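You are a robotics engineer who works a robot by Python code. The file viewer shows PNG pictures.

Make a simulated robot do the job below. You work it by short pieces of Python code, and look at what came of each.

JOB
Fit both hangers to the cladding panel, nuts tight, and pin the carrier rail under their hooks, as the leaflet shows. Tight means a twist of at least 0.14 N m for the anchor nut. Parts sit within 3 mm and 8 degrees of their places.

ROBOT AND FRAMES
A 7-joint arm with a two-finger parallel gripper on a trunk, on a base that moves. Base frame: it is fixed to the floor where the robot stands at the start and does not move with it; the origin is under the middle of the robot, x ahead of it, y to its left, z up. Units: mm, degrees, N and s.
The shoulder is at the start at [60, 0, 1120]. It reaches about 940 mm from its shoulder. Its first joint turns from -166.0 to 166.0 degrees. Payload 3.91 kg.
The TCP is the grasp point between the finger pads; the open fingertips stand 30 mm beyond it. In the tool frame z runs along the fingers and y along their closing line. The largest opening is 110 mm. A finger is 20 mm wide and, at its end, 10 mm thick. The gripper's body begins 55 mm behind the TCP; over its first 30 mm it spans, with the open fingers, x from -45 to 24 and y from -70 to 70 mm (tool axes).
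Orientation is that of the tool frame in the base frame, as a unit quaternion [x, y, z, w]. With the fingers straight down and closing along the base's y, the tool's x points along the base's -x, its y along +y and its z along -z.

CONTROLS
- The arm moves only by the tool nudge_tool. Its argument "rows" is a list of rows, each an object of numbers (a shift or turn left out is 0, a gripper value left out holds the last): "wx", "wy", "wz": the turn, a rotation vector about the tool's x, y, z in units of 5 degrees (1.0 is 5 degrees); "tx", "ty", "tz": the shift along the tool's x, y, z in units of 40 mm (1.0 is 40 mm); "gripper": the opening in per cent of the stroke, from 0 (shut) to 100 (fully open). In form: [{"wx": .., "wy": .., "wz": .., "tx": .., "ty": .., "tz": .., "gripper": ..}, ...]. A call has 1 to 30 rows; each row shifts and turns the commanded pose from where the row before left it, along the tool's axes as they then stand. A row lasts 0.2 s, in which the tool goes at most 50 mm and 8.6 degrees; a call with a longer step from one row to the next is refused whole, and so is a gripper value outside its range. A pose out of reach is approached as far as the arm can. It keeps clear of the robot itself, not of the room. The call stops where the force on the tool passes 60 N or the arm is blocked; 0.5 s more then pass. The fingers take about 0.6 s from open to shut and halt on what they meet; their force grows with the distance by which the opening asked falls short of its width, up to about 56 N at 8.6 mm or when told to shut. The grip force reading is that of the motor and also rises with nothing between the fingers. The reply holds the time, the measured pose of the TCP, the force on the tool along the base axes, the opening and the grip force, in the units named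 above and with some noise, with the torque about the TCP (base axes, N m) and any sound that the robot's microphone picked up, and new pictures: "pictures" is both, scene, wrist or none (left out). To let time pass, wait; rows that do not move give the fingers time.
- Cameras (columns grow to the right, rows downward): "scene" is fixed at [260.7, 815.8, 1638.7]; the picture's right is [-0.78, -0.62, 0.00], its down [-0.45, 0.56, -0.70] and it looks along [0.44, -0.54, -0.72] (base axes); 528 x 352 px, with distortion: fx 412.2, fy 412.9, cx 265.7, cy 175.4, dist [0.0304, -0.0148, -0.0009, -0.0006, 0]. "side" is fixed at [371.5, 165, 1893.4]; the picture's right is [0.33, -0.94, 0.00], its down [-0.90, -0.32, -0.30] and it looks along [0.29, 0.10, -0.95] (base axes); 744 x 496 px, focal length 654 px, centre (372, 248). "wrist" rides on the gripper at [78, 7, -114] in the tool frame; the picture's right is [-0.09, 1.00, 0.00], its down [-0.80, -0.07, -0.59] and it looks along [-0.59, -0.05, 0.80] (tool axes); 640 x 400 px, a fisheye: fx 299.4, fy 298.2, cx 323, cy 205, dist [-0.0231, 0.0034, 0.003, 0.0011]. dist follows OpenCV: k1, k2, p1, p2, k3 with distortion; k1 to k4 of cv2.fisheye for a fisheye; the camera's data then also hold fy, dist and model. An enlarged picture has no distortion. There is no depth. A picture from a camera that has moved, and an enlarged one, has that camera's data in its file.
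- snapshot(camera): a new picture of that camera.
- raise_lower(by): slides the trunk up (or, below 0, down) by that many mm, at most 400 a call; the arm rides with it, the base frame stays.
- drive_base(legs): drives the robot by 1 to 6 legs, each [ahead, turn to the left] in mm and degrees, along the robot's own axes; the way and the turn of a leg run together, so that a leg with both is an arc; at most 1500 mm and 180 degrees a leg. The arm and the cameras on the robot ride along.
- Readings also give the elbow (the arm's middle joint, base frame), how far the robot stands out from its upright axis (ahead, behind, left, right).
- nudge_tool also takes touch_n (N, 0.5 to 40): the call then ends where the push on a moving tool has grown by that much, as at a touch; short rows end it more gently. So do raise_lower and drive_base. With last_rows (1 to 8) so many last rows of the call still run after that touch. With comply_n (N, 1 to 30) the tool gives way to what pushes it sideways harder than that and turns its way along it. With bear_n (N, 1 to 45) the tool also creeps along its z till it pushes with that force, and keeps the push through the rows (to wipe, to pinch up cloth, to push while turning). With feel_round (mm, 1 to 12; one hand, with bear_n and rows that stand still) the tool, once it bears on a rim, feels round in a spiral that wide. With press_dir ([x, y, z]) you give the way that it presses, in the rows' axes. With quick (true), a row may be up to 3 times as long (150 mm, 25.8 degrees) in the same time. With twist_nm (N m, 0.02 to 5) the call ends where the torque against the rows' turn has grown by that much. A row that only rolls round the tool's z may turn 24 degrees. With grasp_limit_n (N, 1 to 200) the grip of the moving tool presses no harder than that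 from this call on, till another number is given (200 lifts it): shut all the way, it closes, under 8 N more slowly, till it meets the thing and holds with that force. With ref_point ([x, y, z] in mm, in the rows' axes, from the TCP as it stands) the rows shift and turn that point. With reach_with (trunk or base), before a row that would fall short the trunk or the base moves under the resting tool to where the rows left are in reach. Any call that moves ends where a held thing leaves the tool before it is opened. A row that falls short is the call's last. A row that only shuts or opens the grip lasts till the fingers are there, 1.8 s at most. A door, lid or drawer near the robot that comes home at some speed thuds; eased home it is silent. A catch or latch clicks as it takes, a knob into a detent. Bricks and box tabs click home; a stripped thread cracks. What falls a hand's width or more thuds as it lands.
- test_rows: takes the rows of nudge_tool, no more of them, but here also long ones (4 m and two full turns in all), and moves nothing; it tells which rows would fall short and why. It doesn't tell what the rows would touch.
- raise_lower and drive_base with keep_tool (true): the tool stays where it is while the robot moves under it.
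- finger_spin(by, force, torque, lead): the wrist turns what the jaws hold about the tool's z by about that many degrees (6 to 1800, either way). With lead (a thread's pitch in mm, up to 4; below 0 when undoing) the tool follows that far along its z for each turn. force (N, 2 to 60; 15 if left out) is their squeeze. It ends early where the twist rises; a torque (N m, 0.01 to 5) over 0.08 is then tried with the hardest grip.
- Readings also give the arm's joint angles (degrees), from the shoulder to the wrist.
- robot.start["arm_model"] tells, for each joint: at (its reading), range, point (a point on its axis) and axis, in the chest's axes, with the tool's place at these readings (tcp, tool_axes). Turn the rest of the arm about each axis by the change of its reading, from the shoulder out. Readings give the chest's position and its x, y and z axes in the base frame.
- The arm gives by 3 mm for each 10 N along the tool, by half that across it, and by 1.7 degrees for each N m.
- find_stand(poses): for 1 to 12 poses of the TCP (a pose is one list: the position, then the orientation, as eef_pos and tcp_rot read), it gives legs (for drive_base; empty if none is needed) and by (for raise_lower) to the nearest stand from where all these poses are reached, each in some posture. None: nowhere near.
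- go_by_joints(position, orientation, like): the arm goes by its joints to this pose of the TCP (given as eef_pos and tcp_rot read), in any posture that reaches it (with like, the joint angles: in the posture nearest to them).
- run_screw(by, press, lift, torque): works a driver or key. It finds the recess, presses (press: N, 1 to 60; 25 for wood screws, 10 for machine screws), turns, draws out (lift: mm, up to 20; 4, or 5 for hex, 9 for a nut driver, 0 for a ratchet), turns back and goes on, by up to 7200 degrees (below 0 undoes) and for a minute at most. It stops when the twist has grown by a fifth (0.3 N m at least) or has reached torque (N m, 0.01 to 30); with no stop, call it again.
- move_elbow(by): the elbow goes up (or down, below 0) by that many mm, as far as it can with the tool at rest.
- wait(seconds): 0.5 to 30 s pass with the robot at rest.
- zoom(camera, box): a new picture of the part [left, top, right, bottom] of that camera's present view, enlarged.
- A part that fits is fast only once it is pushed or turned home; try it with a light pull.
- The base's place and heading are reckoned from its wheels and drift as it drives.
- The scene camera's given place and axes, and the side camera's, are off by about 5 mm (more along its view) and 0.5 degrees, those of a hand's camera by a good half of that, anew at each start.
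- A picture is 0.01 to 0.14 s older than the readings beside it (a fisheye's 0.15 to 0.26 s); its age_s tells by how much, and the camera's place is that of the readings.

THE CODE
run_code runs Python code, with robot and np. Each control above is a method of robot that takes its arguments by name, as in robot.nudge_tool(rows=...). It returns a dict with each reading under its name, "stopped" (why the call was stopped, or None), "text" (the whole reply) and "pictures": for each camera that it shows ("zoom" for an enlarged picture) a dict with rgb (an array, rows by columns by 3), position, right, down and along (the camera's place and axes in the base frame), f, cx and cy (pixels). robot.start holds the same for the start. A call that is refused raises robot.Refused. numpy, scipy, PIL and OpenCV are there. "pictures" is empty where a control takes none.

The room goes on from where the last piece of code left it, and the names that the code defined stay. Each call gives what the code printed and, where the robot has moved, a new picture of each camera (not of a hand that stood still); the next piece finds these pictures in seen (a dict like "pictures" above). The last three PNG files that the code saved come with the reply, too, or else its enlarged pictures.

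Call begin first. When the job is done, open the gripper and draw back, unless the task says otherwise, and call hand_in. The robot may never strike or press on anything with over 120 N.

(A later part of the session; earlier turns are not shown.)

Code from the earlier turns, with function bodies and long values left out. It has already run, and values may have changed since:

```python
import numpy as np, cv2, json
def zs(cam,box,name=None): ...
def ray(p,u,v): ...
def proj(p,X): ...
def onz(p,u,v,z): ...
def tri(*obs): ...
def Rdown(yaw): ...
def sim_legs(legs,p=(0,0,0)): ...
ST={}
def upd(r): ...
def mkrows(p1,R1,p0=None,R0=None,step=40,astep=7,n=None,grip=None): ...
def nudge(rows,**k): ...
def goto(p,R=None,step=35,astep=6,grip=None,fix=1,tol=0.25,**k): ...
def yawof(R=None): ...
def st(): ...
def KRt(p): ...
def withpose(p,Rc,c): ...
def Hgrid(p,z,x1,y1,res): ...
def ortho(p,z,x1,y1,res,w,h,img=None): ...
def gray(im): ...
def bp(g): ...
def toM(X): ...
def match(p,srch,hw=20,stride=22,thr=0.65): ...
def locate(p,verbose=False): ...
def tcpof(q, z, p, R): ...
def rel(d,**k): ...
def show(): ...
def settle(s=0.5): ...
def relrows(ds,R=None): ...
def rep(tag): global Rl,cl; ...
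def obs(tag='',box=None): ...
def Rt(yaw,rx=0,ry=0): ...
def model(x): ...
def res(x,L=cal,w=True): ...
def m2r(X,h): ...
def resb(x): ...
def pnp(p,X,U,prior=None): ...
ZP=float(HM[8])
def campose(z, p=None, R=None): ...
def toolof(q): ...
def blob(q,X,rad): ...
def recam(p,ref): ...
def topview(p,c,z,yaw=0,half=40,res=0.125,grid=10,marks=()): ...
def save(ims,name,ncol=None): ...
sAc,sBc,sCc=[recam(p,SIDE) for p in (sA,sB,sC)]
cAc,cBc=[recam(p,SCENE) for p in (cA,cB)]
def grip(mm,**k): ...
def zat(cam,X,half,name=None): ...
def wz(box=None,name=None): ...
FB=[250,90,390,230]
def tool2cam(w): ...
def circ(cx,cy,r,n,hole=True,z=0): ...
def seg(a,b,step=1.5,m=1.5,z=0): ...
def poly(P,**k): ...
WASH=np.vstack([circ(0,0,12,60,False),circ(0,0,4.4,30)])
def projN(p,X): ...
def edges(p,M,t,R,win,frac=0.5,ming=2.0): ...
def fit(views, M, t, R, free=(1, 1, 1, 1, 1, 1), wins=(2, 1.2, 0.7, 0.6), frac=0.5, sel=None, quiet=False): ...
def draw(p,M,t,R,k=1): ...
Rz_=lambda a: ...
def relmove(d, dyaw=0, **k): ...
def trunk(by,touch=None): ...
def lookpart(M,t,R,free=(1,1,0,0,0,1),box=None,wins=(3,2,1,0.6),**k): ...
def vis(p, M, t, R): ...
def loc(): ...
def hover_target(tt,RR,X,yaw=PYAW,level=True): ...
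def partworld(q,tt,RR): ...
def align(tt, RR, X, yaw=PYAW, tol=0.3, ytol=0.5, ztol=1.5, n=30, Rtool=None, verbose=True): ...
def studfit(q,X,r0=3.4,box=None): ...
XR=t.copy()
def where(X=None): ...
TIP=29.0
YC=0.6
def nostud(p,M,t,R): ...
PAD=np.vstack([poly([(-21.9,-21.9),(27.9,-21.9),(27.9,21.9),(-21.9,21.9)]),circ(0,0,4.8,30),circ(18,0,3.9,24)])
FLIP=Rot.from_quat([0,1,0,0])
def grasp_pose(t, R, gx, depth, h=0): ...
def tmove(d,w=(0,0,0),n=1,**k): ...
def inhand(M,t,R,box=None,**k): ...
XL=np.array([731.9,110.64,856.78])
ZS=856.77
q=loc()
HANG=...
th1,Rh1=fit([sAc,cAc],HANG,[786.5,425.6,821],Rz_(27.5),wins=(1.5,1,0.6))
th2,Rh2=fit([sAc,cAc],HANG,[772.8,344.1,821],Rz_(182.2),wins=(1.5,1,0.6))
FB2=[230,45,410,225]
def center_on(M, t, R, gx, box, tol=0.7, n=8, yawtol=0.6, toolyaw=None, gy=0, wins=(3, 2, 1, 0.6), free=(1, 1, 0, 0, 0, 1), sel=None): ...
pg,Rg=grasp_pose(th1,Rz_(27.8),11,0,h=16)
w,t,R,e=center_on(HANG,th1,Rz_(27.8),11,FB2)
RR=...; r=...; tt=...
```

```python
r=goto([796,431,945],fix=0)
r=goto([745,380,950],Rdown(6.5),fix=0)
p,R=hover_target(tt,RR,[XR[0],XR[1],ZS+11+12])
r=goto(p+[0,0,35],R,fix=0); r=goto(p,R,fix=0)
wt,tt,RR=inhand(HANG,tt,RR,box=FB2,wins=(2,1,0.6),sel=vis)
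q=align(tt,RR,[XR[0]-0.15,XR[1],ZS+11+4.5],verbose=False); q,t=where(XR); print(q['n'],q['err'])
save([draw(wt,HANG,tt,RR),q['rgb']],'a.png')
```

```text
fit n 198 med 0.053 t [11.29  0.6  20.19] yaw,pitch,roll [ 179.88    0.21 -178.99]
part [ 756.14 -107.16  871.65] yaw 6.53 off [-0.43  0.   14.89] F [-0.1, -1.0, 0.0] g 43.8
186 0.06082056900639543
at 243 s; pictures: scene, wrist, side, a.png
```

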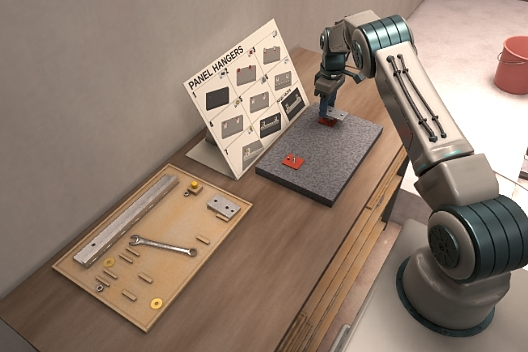

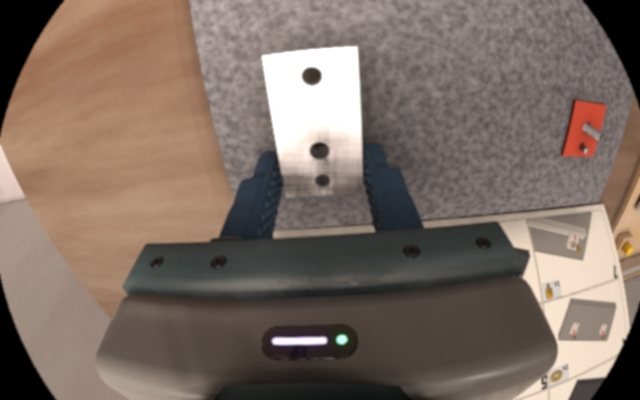

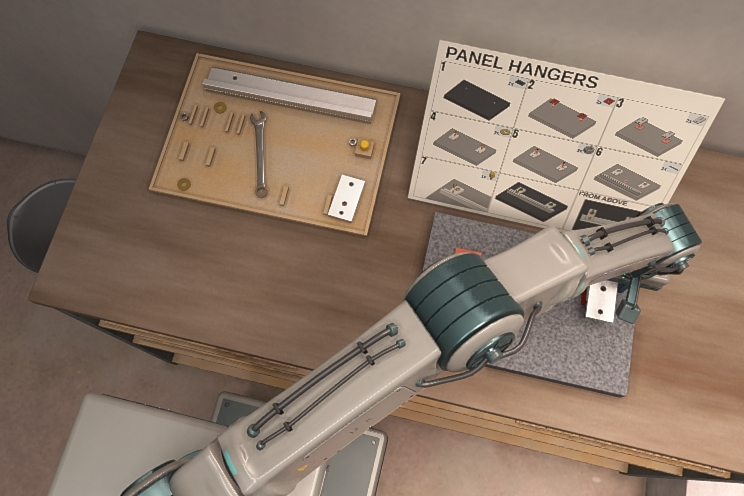

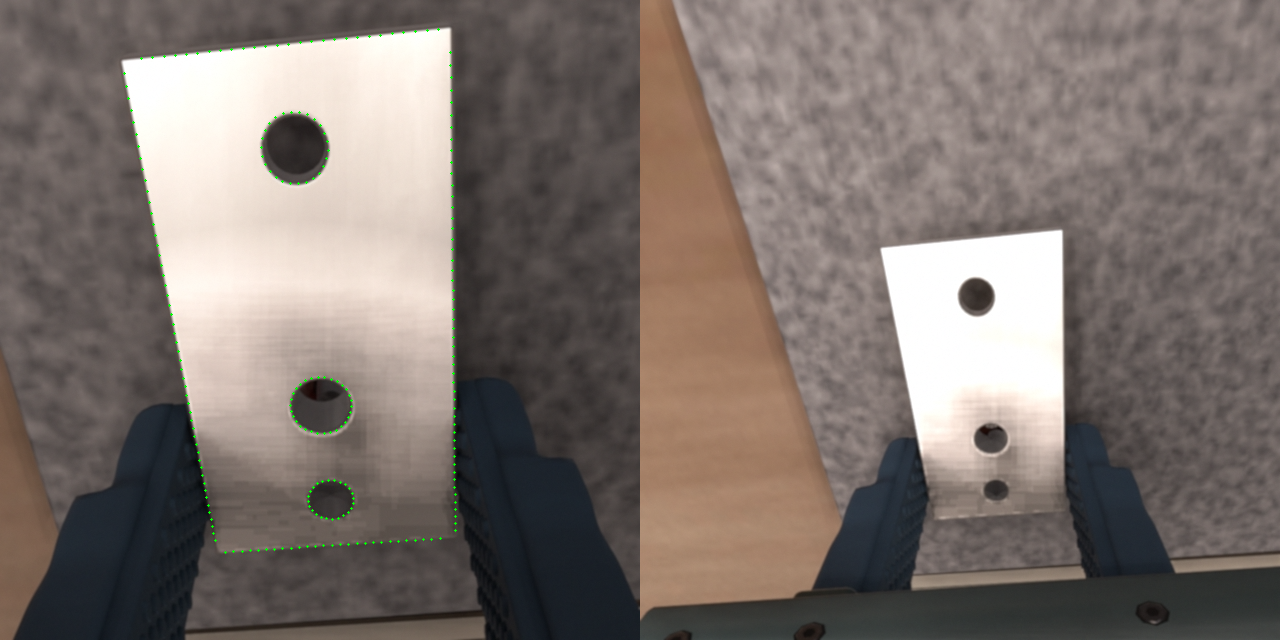

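```python
r=trunk(-12,touch=4); q,t=where(XR); a=wz(FB2)['rgb']
if not r['stopped']:
    r=trunk(-18,touch=4); q,t=where(XR)
print('above panel',t[2]-ZP,'tips',toolof(q)[0][2]-TIP-ZP)
save([a,wz(FB2)['rgb'],zat('scene',XR,20)['rgb']],'a.png')
```

```text
part [ 756.34 -107.38  859.75] yaw 6.52 off [-0.22 -0.21  2.99] F [-0.3, -0.2, -0.1] g 43.8
STOP: the force on the tool changed by as much as was asked; the commanded pose is now the measured one
part [ 756.43 -107.55  846.82] yaw 6.52 off [-0.14 -0.38 -9.94] F [0.3, -0.1, 0.6] g 43.8
above panel 15.386596155125858 tips 6.55103000292786
at 248 s; pictures: scene, wrist, side, a.png
```

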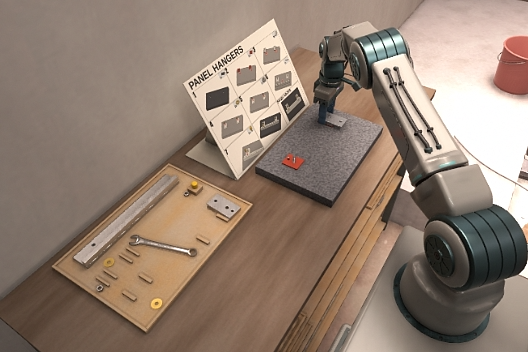

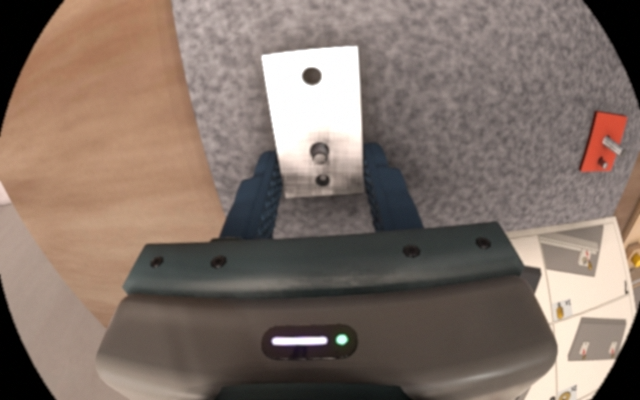

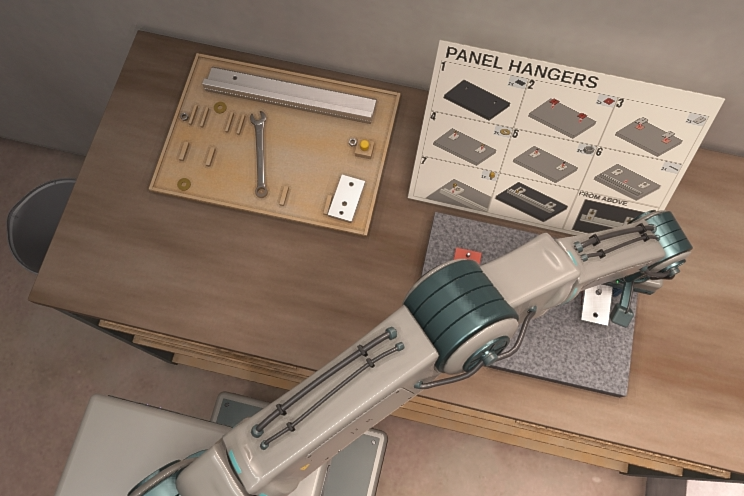

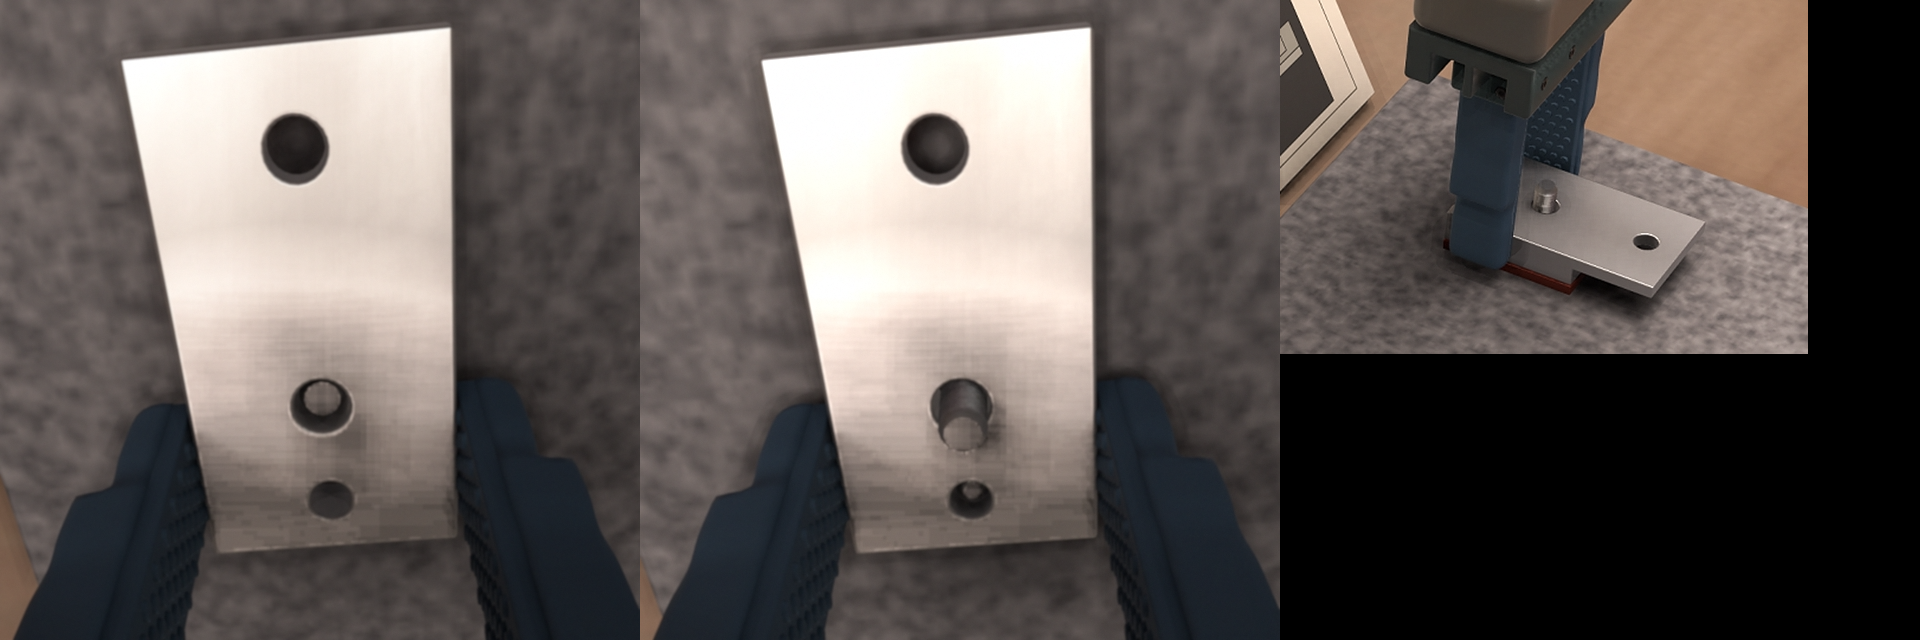

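```python
r=grip(54); r=trunk(28); q=loc(); w=recam(wz(FB2),q)
def nostudH(p,M,t,R): return (np.abs(M[:,1])>6)|(M[:,0]<-1)|(M[:,0]>12)
t,R=fit([w],HANG,[XR[0],XR[1],ZP+15],Rz_(6.6),wins=(2,1,0.6),sel=nostudH); print(t-XR,t[2]-ZP, ST['r']['trunk travel left (down, up)'])
HR=(t,R)
c=zat('scene',XR+[-10,0,-10],18)
save([draw(w,HANG,t,R),cv2.resize(c['rgb'],None,fx=1.8,fy=1.8,interpolation=cv2.INTER_CUBIC)],'a.png')
```

```text
fit n 219 med 0.043 t [ 756.29 -107.54  846.68] yaw,pitch,roll [ 6.55 -0.48  0.52]
[ -0.27  -0.37 -10.07] 15.253265122103016 [-586.0, 24.0]
at 250 s; pictures: scene, wrist, side, a.png
```

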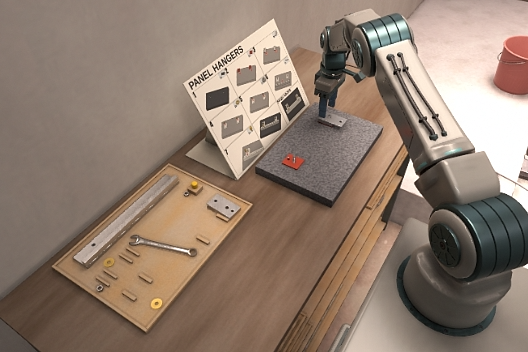

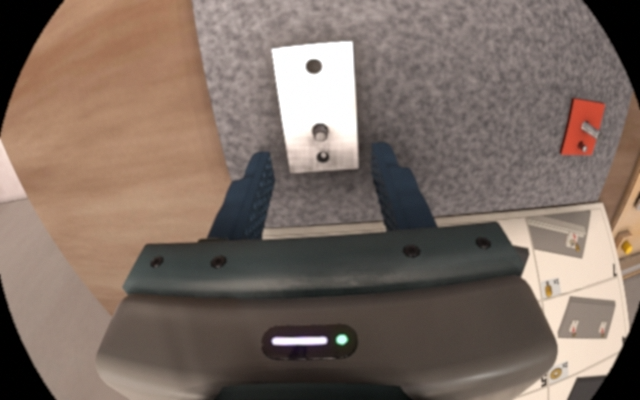

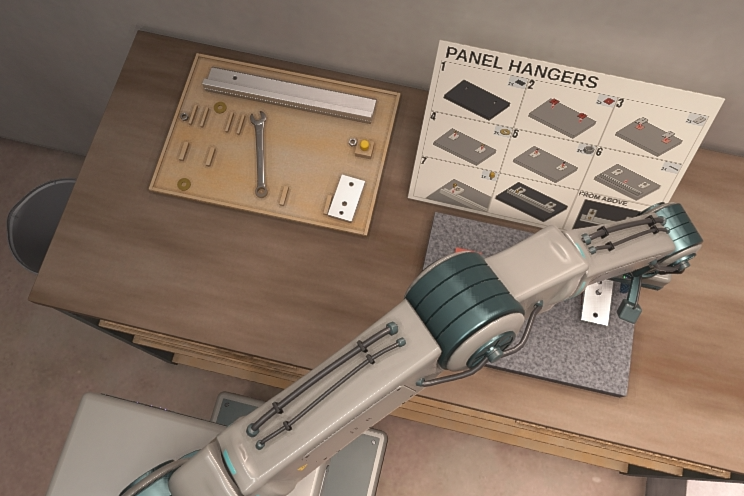

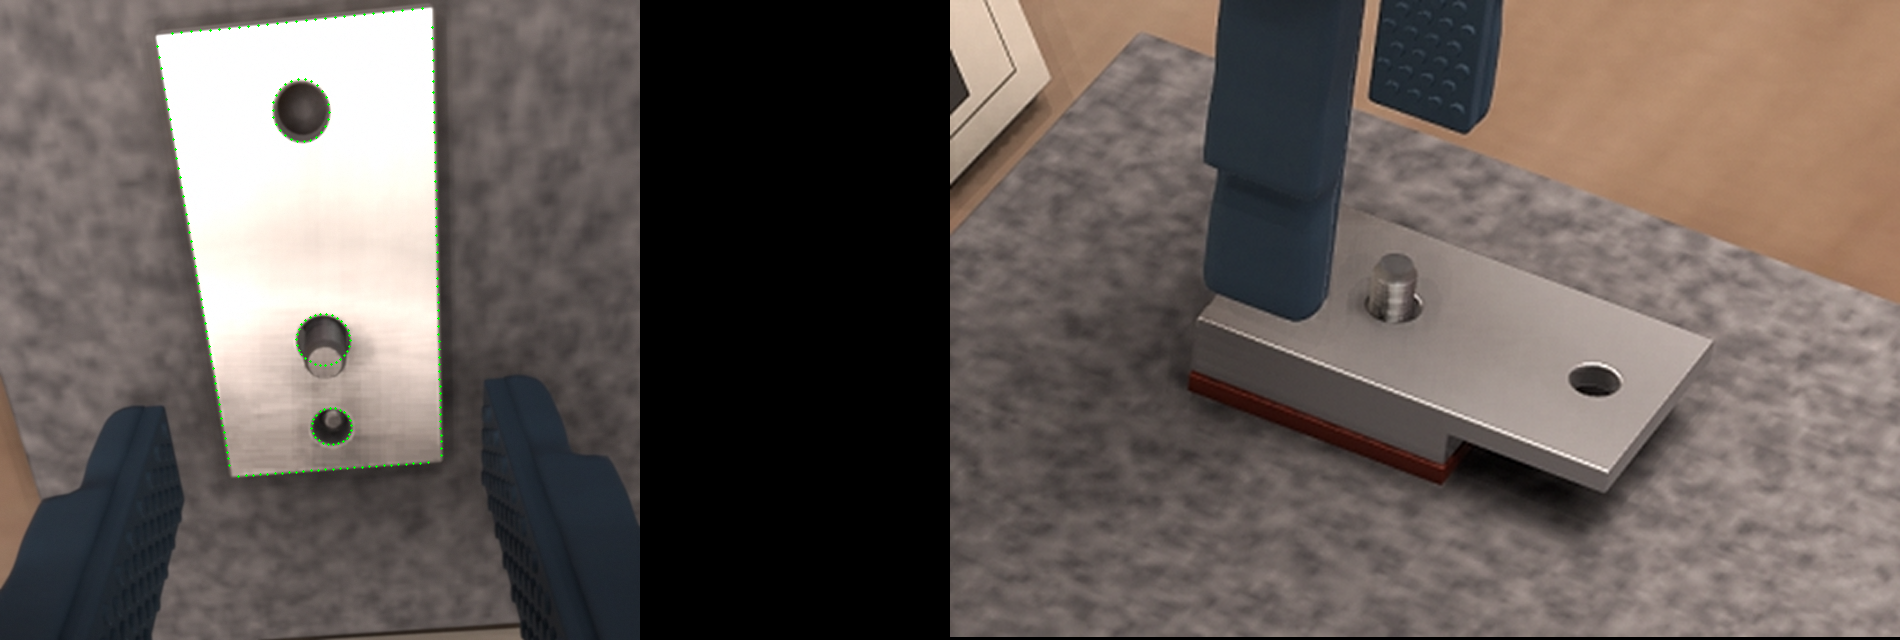

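```python
r=goto([765,-107,950],fix=0)
r=goto([740,350,950],Rdown(6.5),fix=0,grip=51)
r=goto([745,360,950],Rdown(95),fix=0)
th2c=th2+[0.9,1.0,0]
pg,Rg=grasp_pose(th2c,Rz_(182.2),-21,0,h=16)
t_=robot.test_rows(rows=mkrows(pg+[0,0,60],Rg)+mkrows(pg+[0,0,-25],Rg,p0=pg+[0,0,60],R0=Rg)); print(t_['text'])
if 'every row' in t_['text']:
    r=goto(pg+[0,0,60],Rg,fix=0); r=goto(pg,Rg,fix=0); st()
    w,t,R,e=center_on(HANG,th2c,Rz_(182.2),-21,FB2)
    save([draw(w,HANG,t,R),zat('scene',th2,28)['rgb']],'a.png')
```

```text
every row is in reach
p [794.2 347.9 866.8] yaw -177.82 z [  0.11   0.23 -57.3 ] F [0.2, -0.2, 0.9] T [0.01, -0.02, -0.02] g 50.5 0.0 J [22.5, 55.4, 25.9, 95.6, -35.7, 37.4, -154.0] 
0 part [772.62 345.55 821.41] -177.81 e [  0.1   -1.46 -16.03] ey 0.11
1 part [773.   344.32 821.41] -177.82 e [  0.42   0.02 -16.8 ] ey 0.11
at 264 s; pictures: scene, wrist, side, a.png
```

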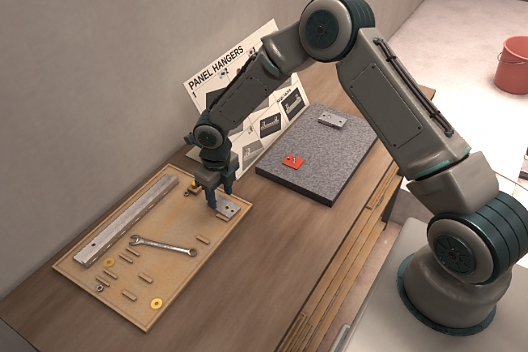

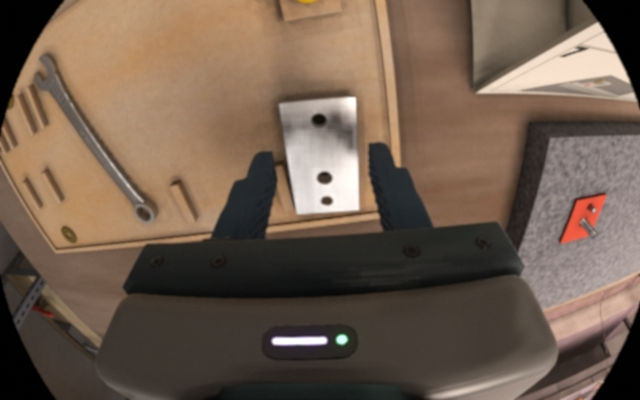

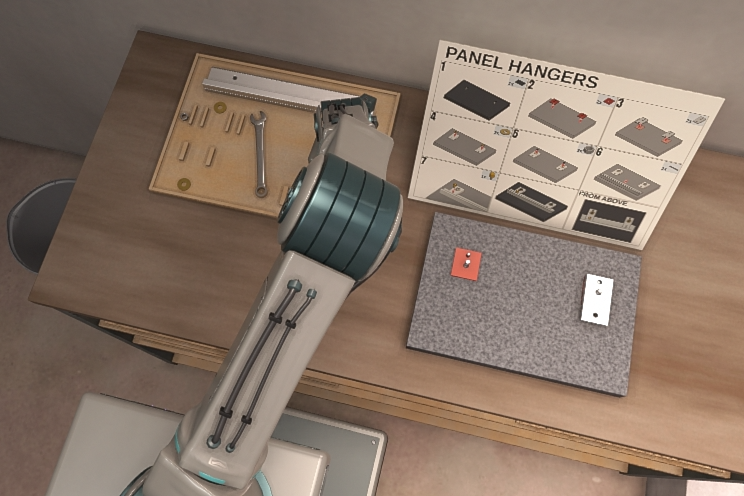

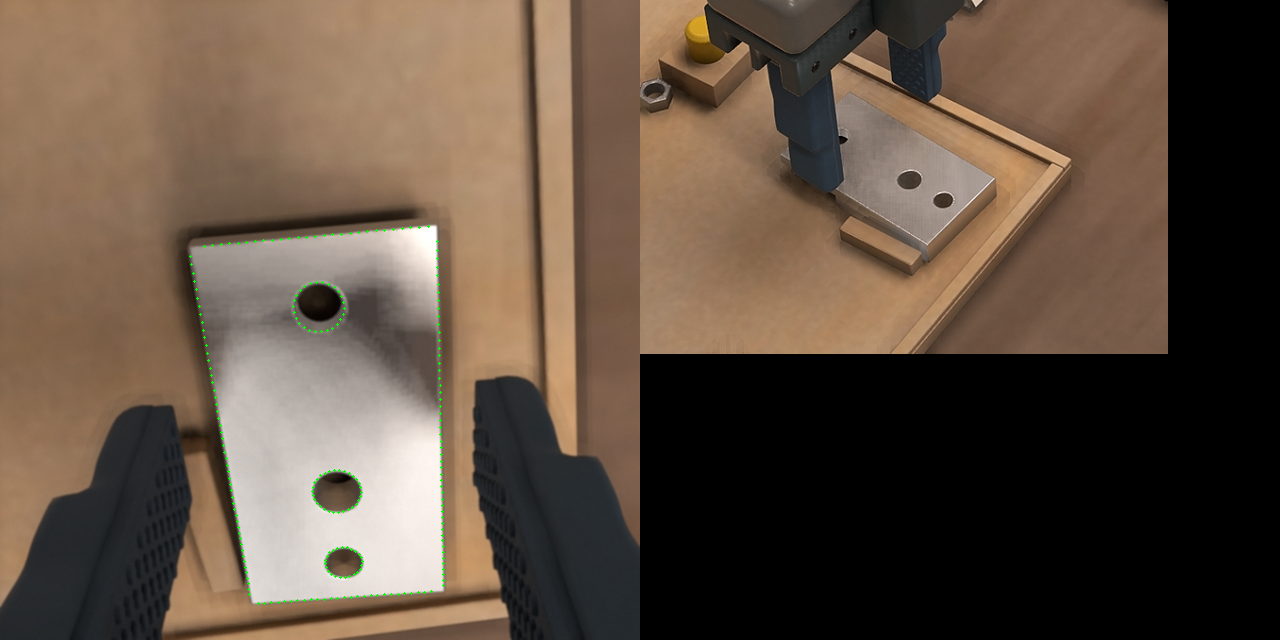

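```python
r=trunk(-25,touch=4); st()
if not r['stopped']:
    r=grip(0,grasp_limit_n=40); settle(); st()
    r=trunk(25)
    def vis2(p,M,t,R):
        X=R.apply(M[:,:3])+t
        return ~((np.abs(M[:,1])>20)&(X[:,0]<13)&(X[:,0]>-40))
    FB3=[235,70,405,240]
    wt,tt,RR=inhand(HANG,[-21,YC,21],FLIP,box=FB3,wins=(3,2,1,0.6),sel=vis2); st(); print(ST['r']['mean force'])
    save([draw(wt,HANG,tt,RR),zat('scene',th2+[0,0,15],28)['rgb']],'a.png')
```

```text
p [794.3 344.4 841.3] yaw -177.82 z [  0.11   0.23 -57.3 ] F [-0.5, 0.1, -0.5] T [0.03, 0.0, 0.02] g 50.5 0.1 J [21.8, 55.1, 24.5, 95.5, -34.0, 36.9, -155.3] 
p [794.3 344.4 841. ] yaw -177.82 z [  0.11   0.23 -57.3 ] F [0.1, -0.6, 0.6] T [0.01, 0.02, 0.0] g 43.5 37.3 J [21.8, 55.1, 24.5, 95.5, -34.0, 36.9, -155.3] 
fit n 166 med 0.125 t [-20.75   0.54  21.43] yaw,pitch,roll [179.99  -0.83 179.92]
p [794.2 345.2 867.7] yaw -177.82 z [  0.11   0.23 -57.3 ] F [-0.1, 0.5, -0.9] T [-0.02, -0.01, 0.03] g 43.5 37.5 J [21.9, 54.8, 24.7, 95.6, -33.9, 37.1, -155.4] 
[0.06, -0.28, -0.88]
at 268 s; pictures: scene, wrist, side, a.png
```

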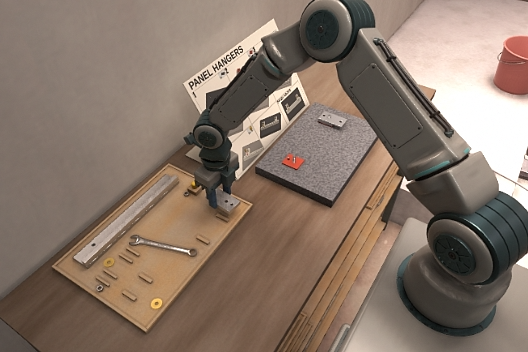

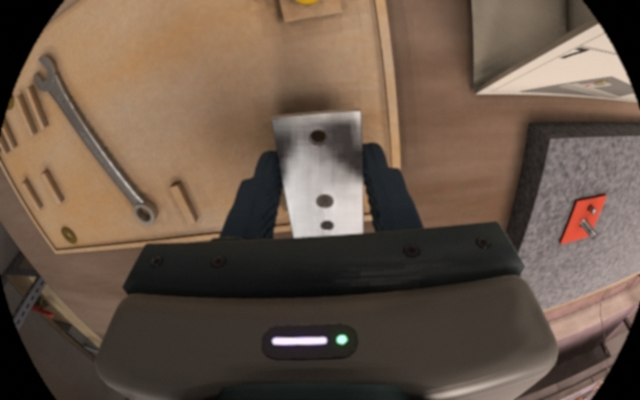

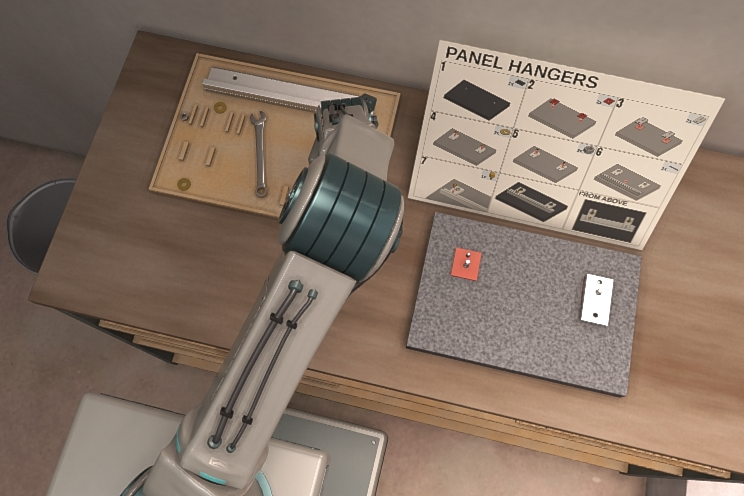

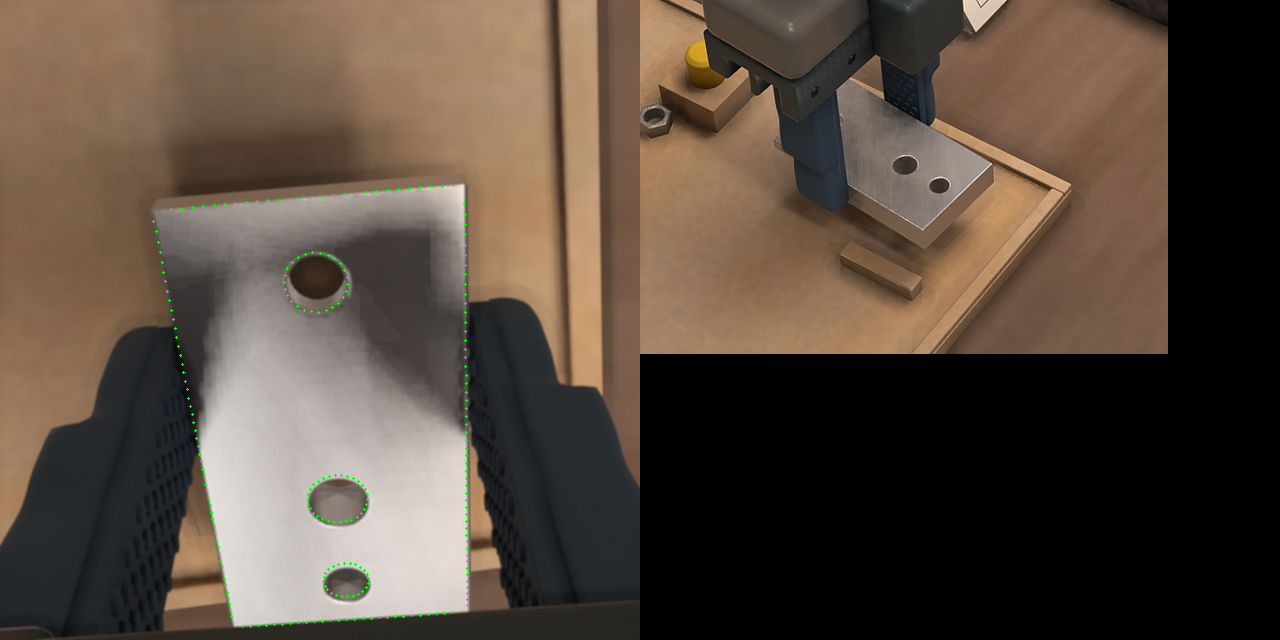

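```python
def vis2(p,M,t,R):
    X=R.apply(M[:,:3])+t
    return ~((np.abs(M[:,1])>20)&(X[:,0]<13)&(X[:,0]>-25))&(X[:,0]>-45)
tt,RR=fit([wt],HANG,[-21.2,YC,21],FLIP,wins=(2,1,0.6),sel=vis2)
r=goto([794,345,945],fix=0)
r=goto([740,360,950],Rdown(95),fix=0)
r=goto([715,300,950],Rdown(6.5),fix=0)
p,R=hover_target(tt,RR,[XL[0],XL[1],ZS+12+12])
r=goto(p+[0,0,35],R,fix=0); r=goto(p,R,fix=0)
wt,tt2,RR2=inhand(HANG,tt,RR,box=FB3,wins=(2,1,0.6),sel=vis2)
save([draw(wt,HANG,tt2,RR2)],'a.png'); st()
```

```text
fit n 155 med 0.069 t [-21.09   0.64  20.9 ] yaw,pitch,roll [ 179.88    0.88 -179.4 ]
fit n 155 med 0.054 t [-20.9    0.66  20.43] yaw,pitch,roll [ 179.84    0.76 -179.05]
p [711.7 107.7 902.5] yaw 6.65 z [ -0.23  -0.01 -57.3 ] F [0.3, -0.5, -0.9] T [0.01, 0.03, -0.01] g 43.5 37.0 J [22.9, 45.5, -11.7, 103.0, 15.2, 33.3, -44.8]
at 279 s; pictures: scene, wrist, side, a.png
```

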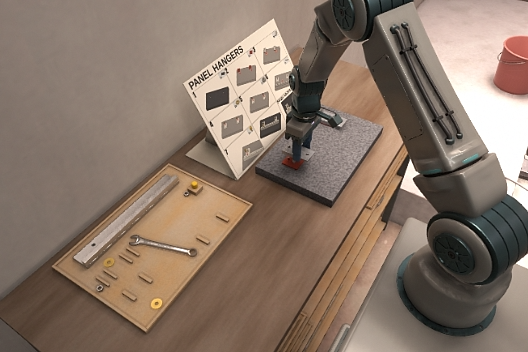

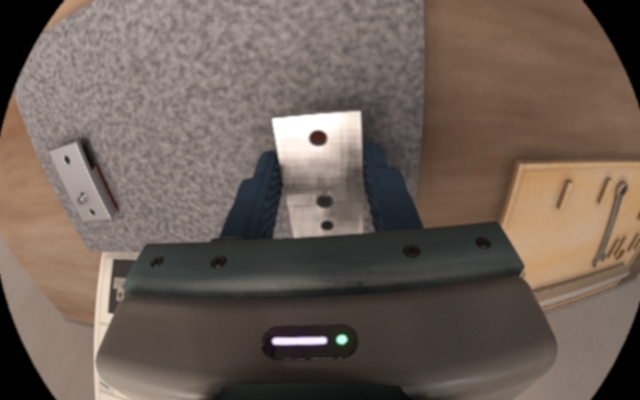

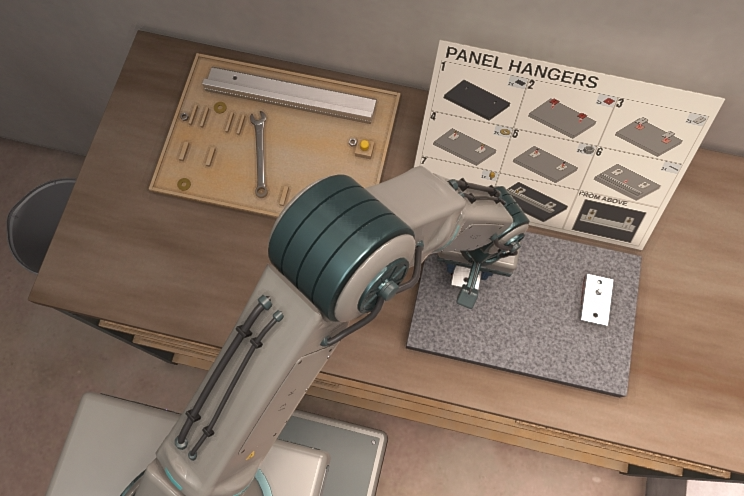

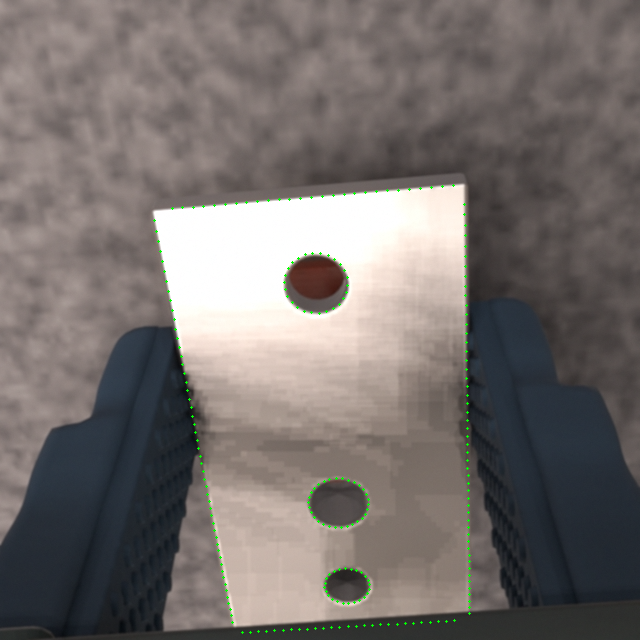

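```python
tt=(tt+tt2)/2; RR=RR2
q=align(tt,RR,[XL[0]-0.1,XL[1],ZS+12+4.5],verbose=False); q,t=where(XL); print(partworld(q,tt,RR)[1].as_euler('ZYX',degrees=True))
r=trunk(-12,touch=4); q,t=where(XL); a=wz(FB3)['rgb']
if not r['stopped']:
    r=trunk(-18,touch=4); q,t=where(XL)
print('above panel',t[2]-ZP,'tips',toolof(q)[0][2]-TIP-ZP)
save([a,wz(FB3)['rgb'],zat('scene',XL,20)['rgb']],'a.png')
```

```text
part [731.88 110.45 872.22] yaw 6.64 off [-0.02 -0.19 15.44] F [1.3, 0.1, 0.0] g 43.5
[ 6.64 -0.5   0.98]
part [731.87 110.22 860.48] yaw 6.64 off [-0.03 -0.42  3.7 ] F [-0.3, -0.1, -1.4] g 43.5
STOP: the force on the tool changed by as much as was asked; the commanded pose is now the measured one
part [732.21 110.48 846.75] yaw 6.65 off [  0.31  -0.16 -10.03] F [0.6, -0.8, 1.2] g 43.5
above panel 15.321603401334755 tips 7.040359633444041
at 288 s; pictures: scene, wrist, side, a.png
```

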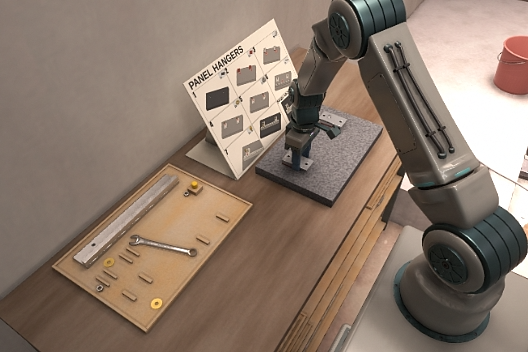

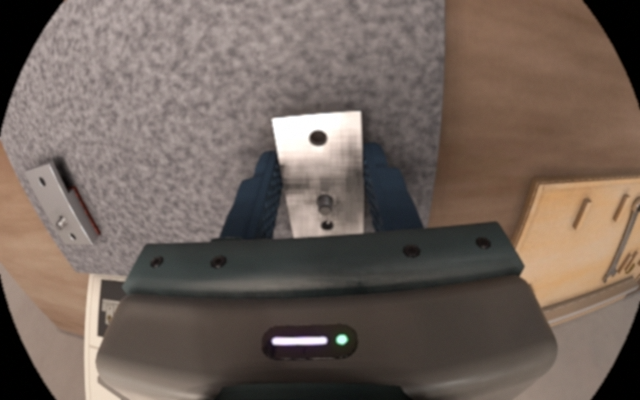

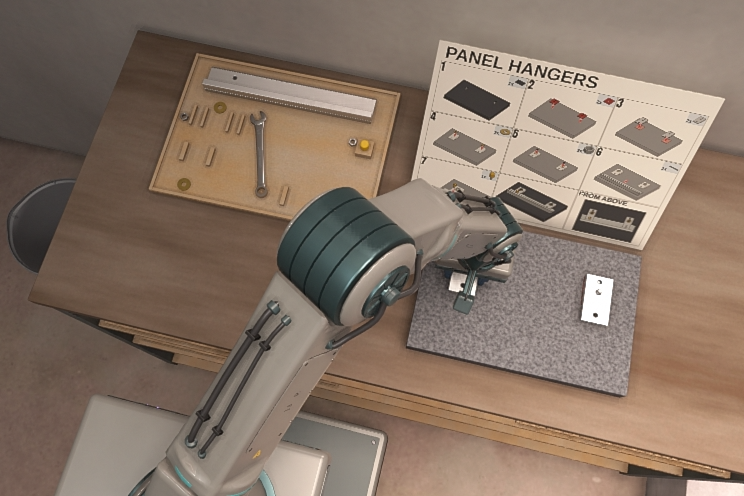

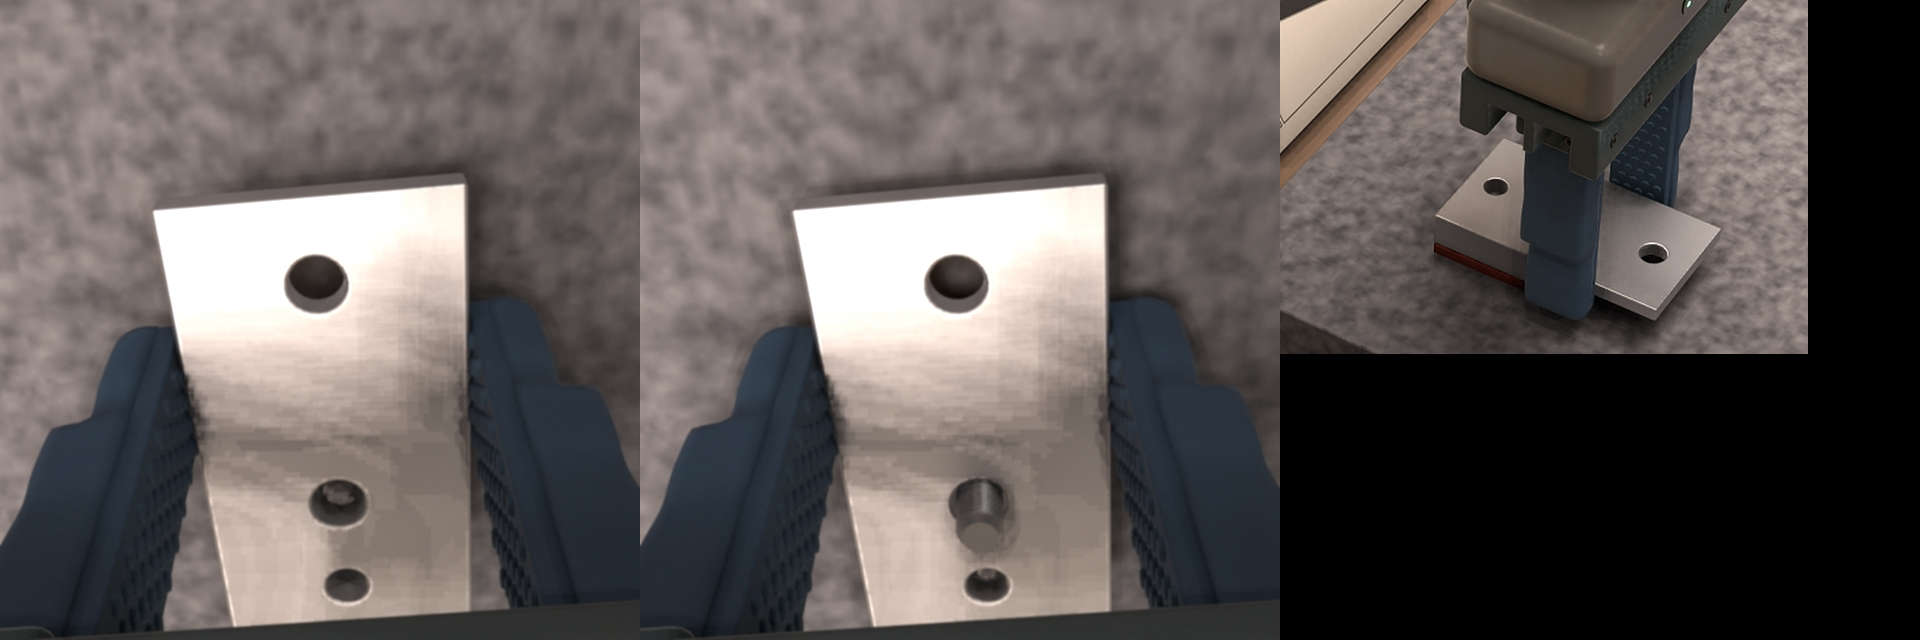

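```python
s6=zat('side',[860,640,815],45); c6=zat('scene',[860,640,815],33)
s7=zat('side',[715,630,815],42); c7=zat('scene',[715,630,815],30)
r=grip(54); r=trunk(28); relmove([28,3,0]); q=loc(); w=recam(wz(FB2),q)
t,R=fit([w],HANG,[XL[0],XL[1],ZP+15],Rz_(6.6),wins=(2,1,0.6),sel=nostudH); print(t-XL,t[2]-ZP, ST['r']['trunk travel left (down, up)'])
HL=(t,R)
save([draw(w,HANG,t,R)],'b.png')
tw1,_=fit([sBc,cBc],WASH,[879.9,630.6,811.5],Rz_(0),free=(1,1,1,0,0,0),wins=(1,0.6))
tw2,_=fit([sBc,cBc],WASH,[715.65,629.3,811.5],Rz_(0),free=(1,1,1,0,0,0),wins=(1,0.6))
save([topview(sBc,tw1,815,6.5,half=45,res=0.18),topview(cBc,tw1,815,6.5,half=45,res=0.18),topview(sBc,tw2,815,6.5,half=45,res=0.18)],'a.png')
```

```text
fit n 219 med 0.046 t [731.9  110.49 846.73] yaw,pitch,roll [ 6.69 -0.5   0.84]
[  0.    -0.15 -10.05] 15.30568350601959 [-589.0, 21.0]
fit n 180 med 0.124 t [879.62 630.61 812.11] yaw,pitch,roll [0. 0. 0.]
fit n 180 med 0.112 t [715.61 629.39 811.98] yaw,pitch,roll [0. 0. 0.]
at 291 s; pictures: scene, wrist, side, b.png, a.png
```

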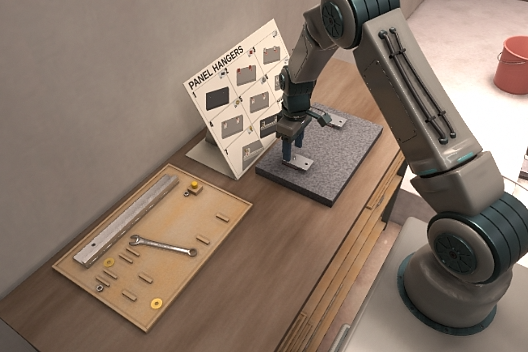

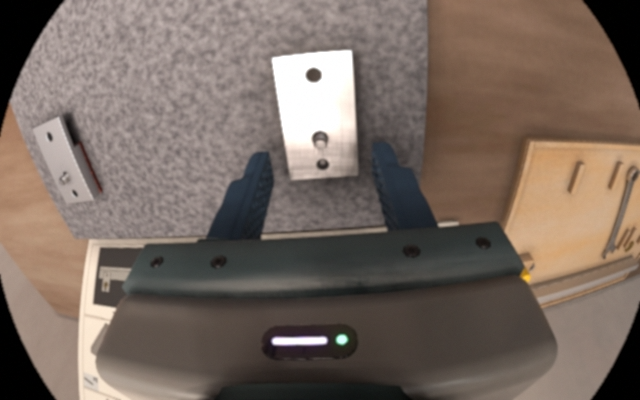

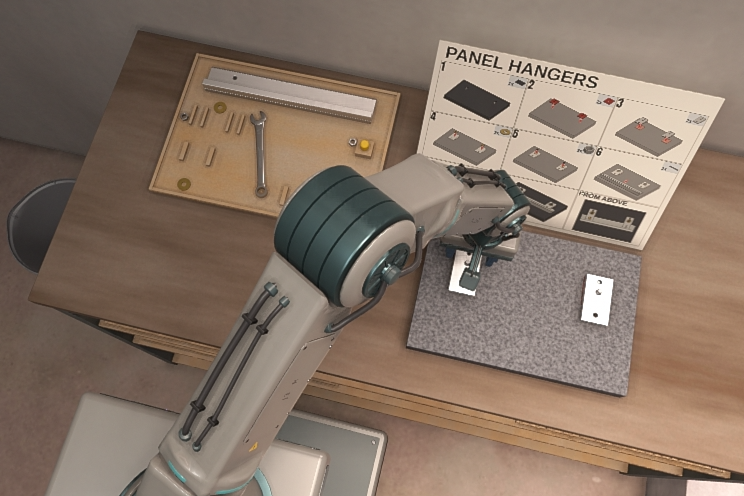

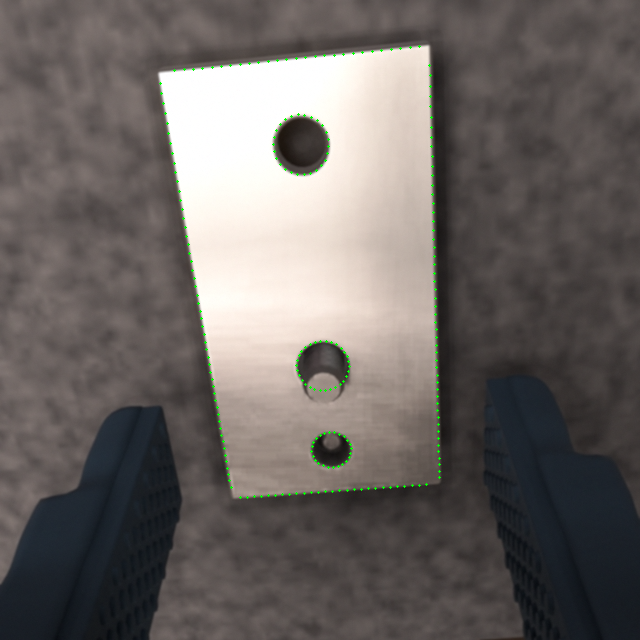

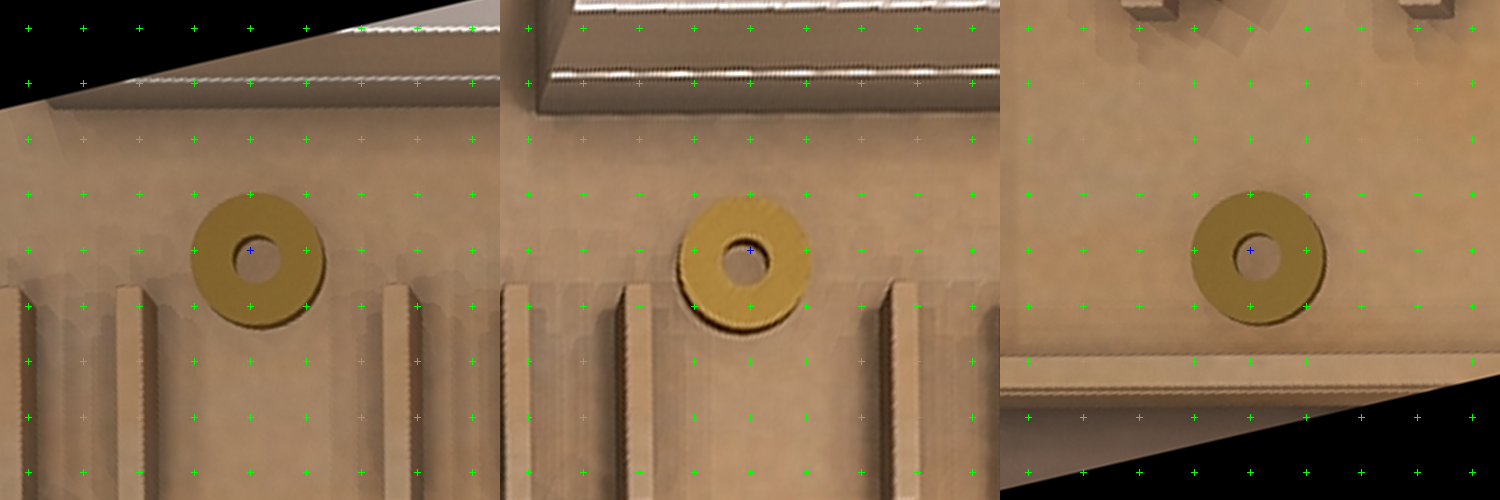

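```python
WBX=[275,110,370,205]
r=goto([735,112,945],fix=0)
r=goto([716,630,940],Rdown(6.5),fix=0,grip=32)
pg,Rg=grasp_pose(tw2+[0.9,1,0],Rz_(6.5),0,0,h=13)
r=goto(pg,Rg,fix=0)
w,t,R,e=center_on(WASH,tw2+[0.9,1,0],Rz_(6.5),0,WBX,free=(1,1,0,0,0,0),yawtol=2,tol=0.8,wins=(3,2,1,0.5))
a=draw(w,WASH,t,R)
r=trunk(-8); r=trunk(-10,touch=3); st()
wt,tt,RR=inhand(WASH,[0,YC,TIP-1.6],FLIP,box=WBX,free=(1,1,0,0,0,0),wins=(3,2,1,0.5))
fit([wt],WASH,tt,RR,free=(1,1,1,0,0,0),wins=(0.5,0.4))
save([a,draw(wt,WASH,tt,RR)],'a.png')
```

```text
0 part [716.67 632.15 811.98] 6.50 e [  3.37   2.48 -11.36] ey -0.46
1 part [716.26 631.92 811.98] 6.50 e [ -0.56   0.81 -12.07] ey -0.47
2 part [717.08 631.25 811.98] 6.50 e [ -0.88   0.37 -10.99] ey -0.33
3 part [717.09 631.37 811.98] 6.50 e [ -0.97   0.15 -10.93] ey -0.33
4 part [716.58 631.75 811.98] 6.50 e [  1.23   0.34 -12.41] ey -0.46
5 part [716.87 631.46 811.98] 6.50 e [  0.04  -0.62 -11.65] ey -0.39
STOP: the force on the tool changed by as much as was asked; the commanded pose is now the measured one
p [716.5 631.8 837.5] yaw 6.88 z [  0.23   0.01 -57.3 ] F [0.0, 0.4, 0.6] T [0.01, -0.05, -0.03] g 32.4 0.1 J [-35.8, 55.7, -12.4, 92.6, 18.6, 33.5, 11.9] 
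fit n 90 med 0.039 t [ 0.33 -0.51 27.4 ] yaw,pitch,roll [180.   0. 180.]
fit n 90 med 0.020 t [ 0.06 -0.54 27.9 ] yaw,pitch,roll [180.   0. 180.]
at 305 s; pictures: scene, wrist, side, a.png
```

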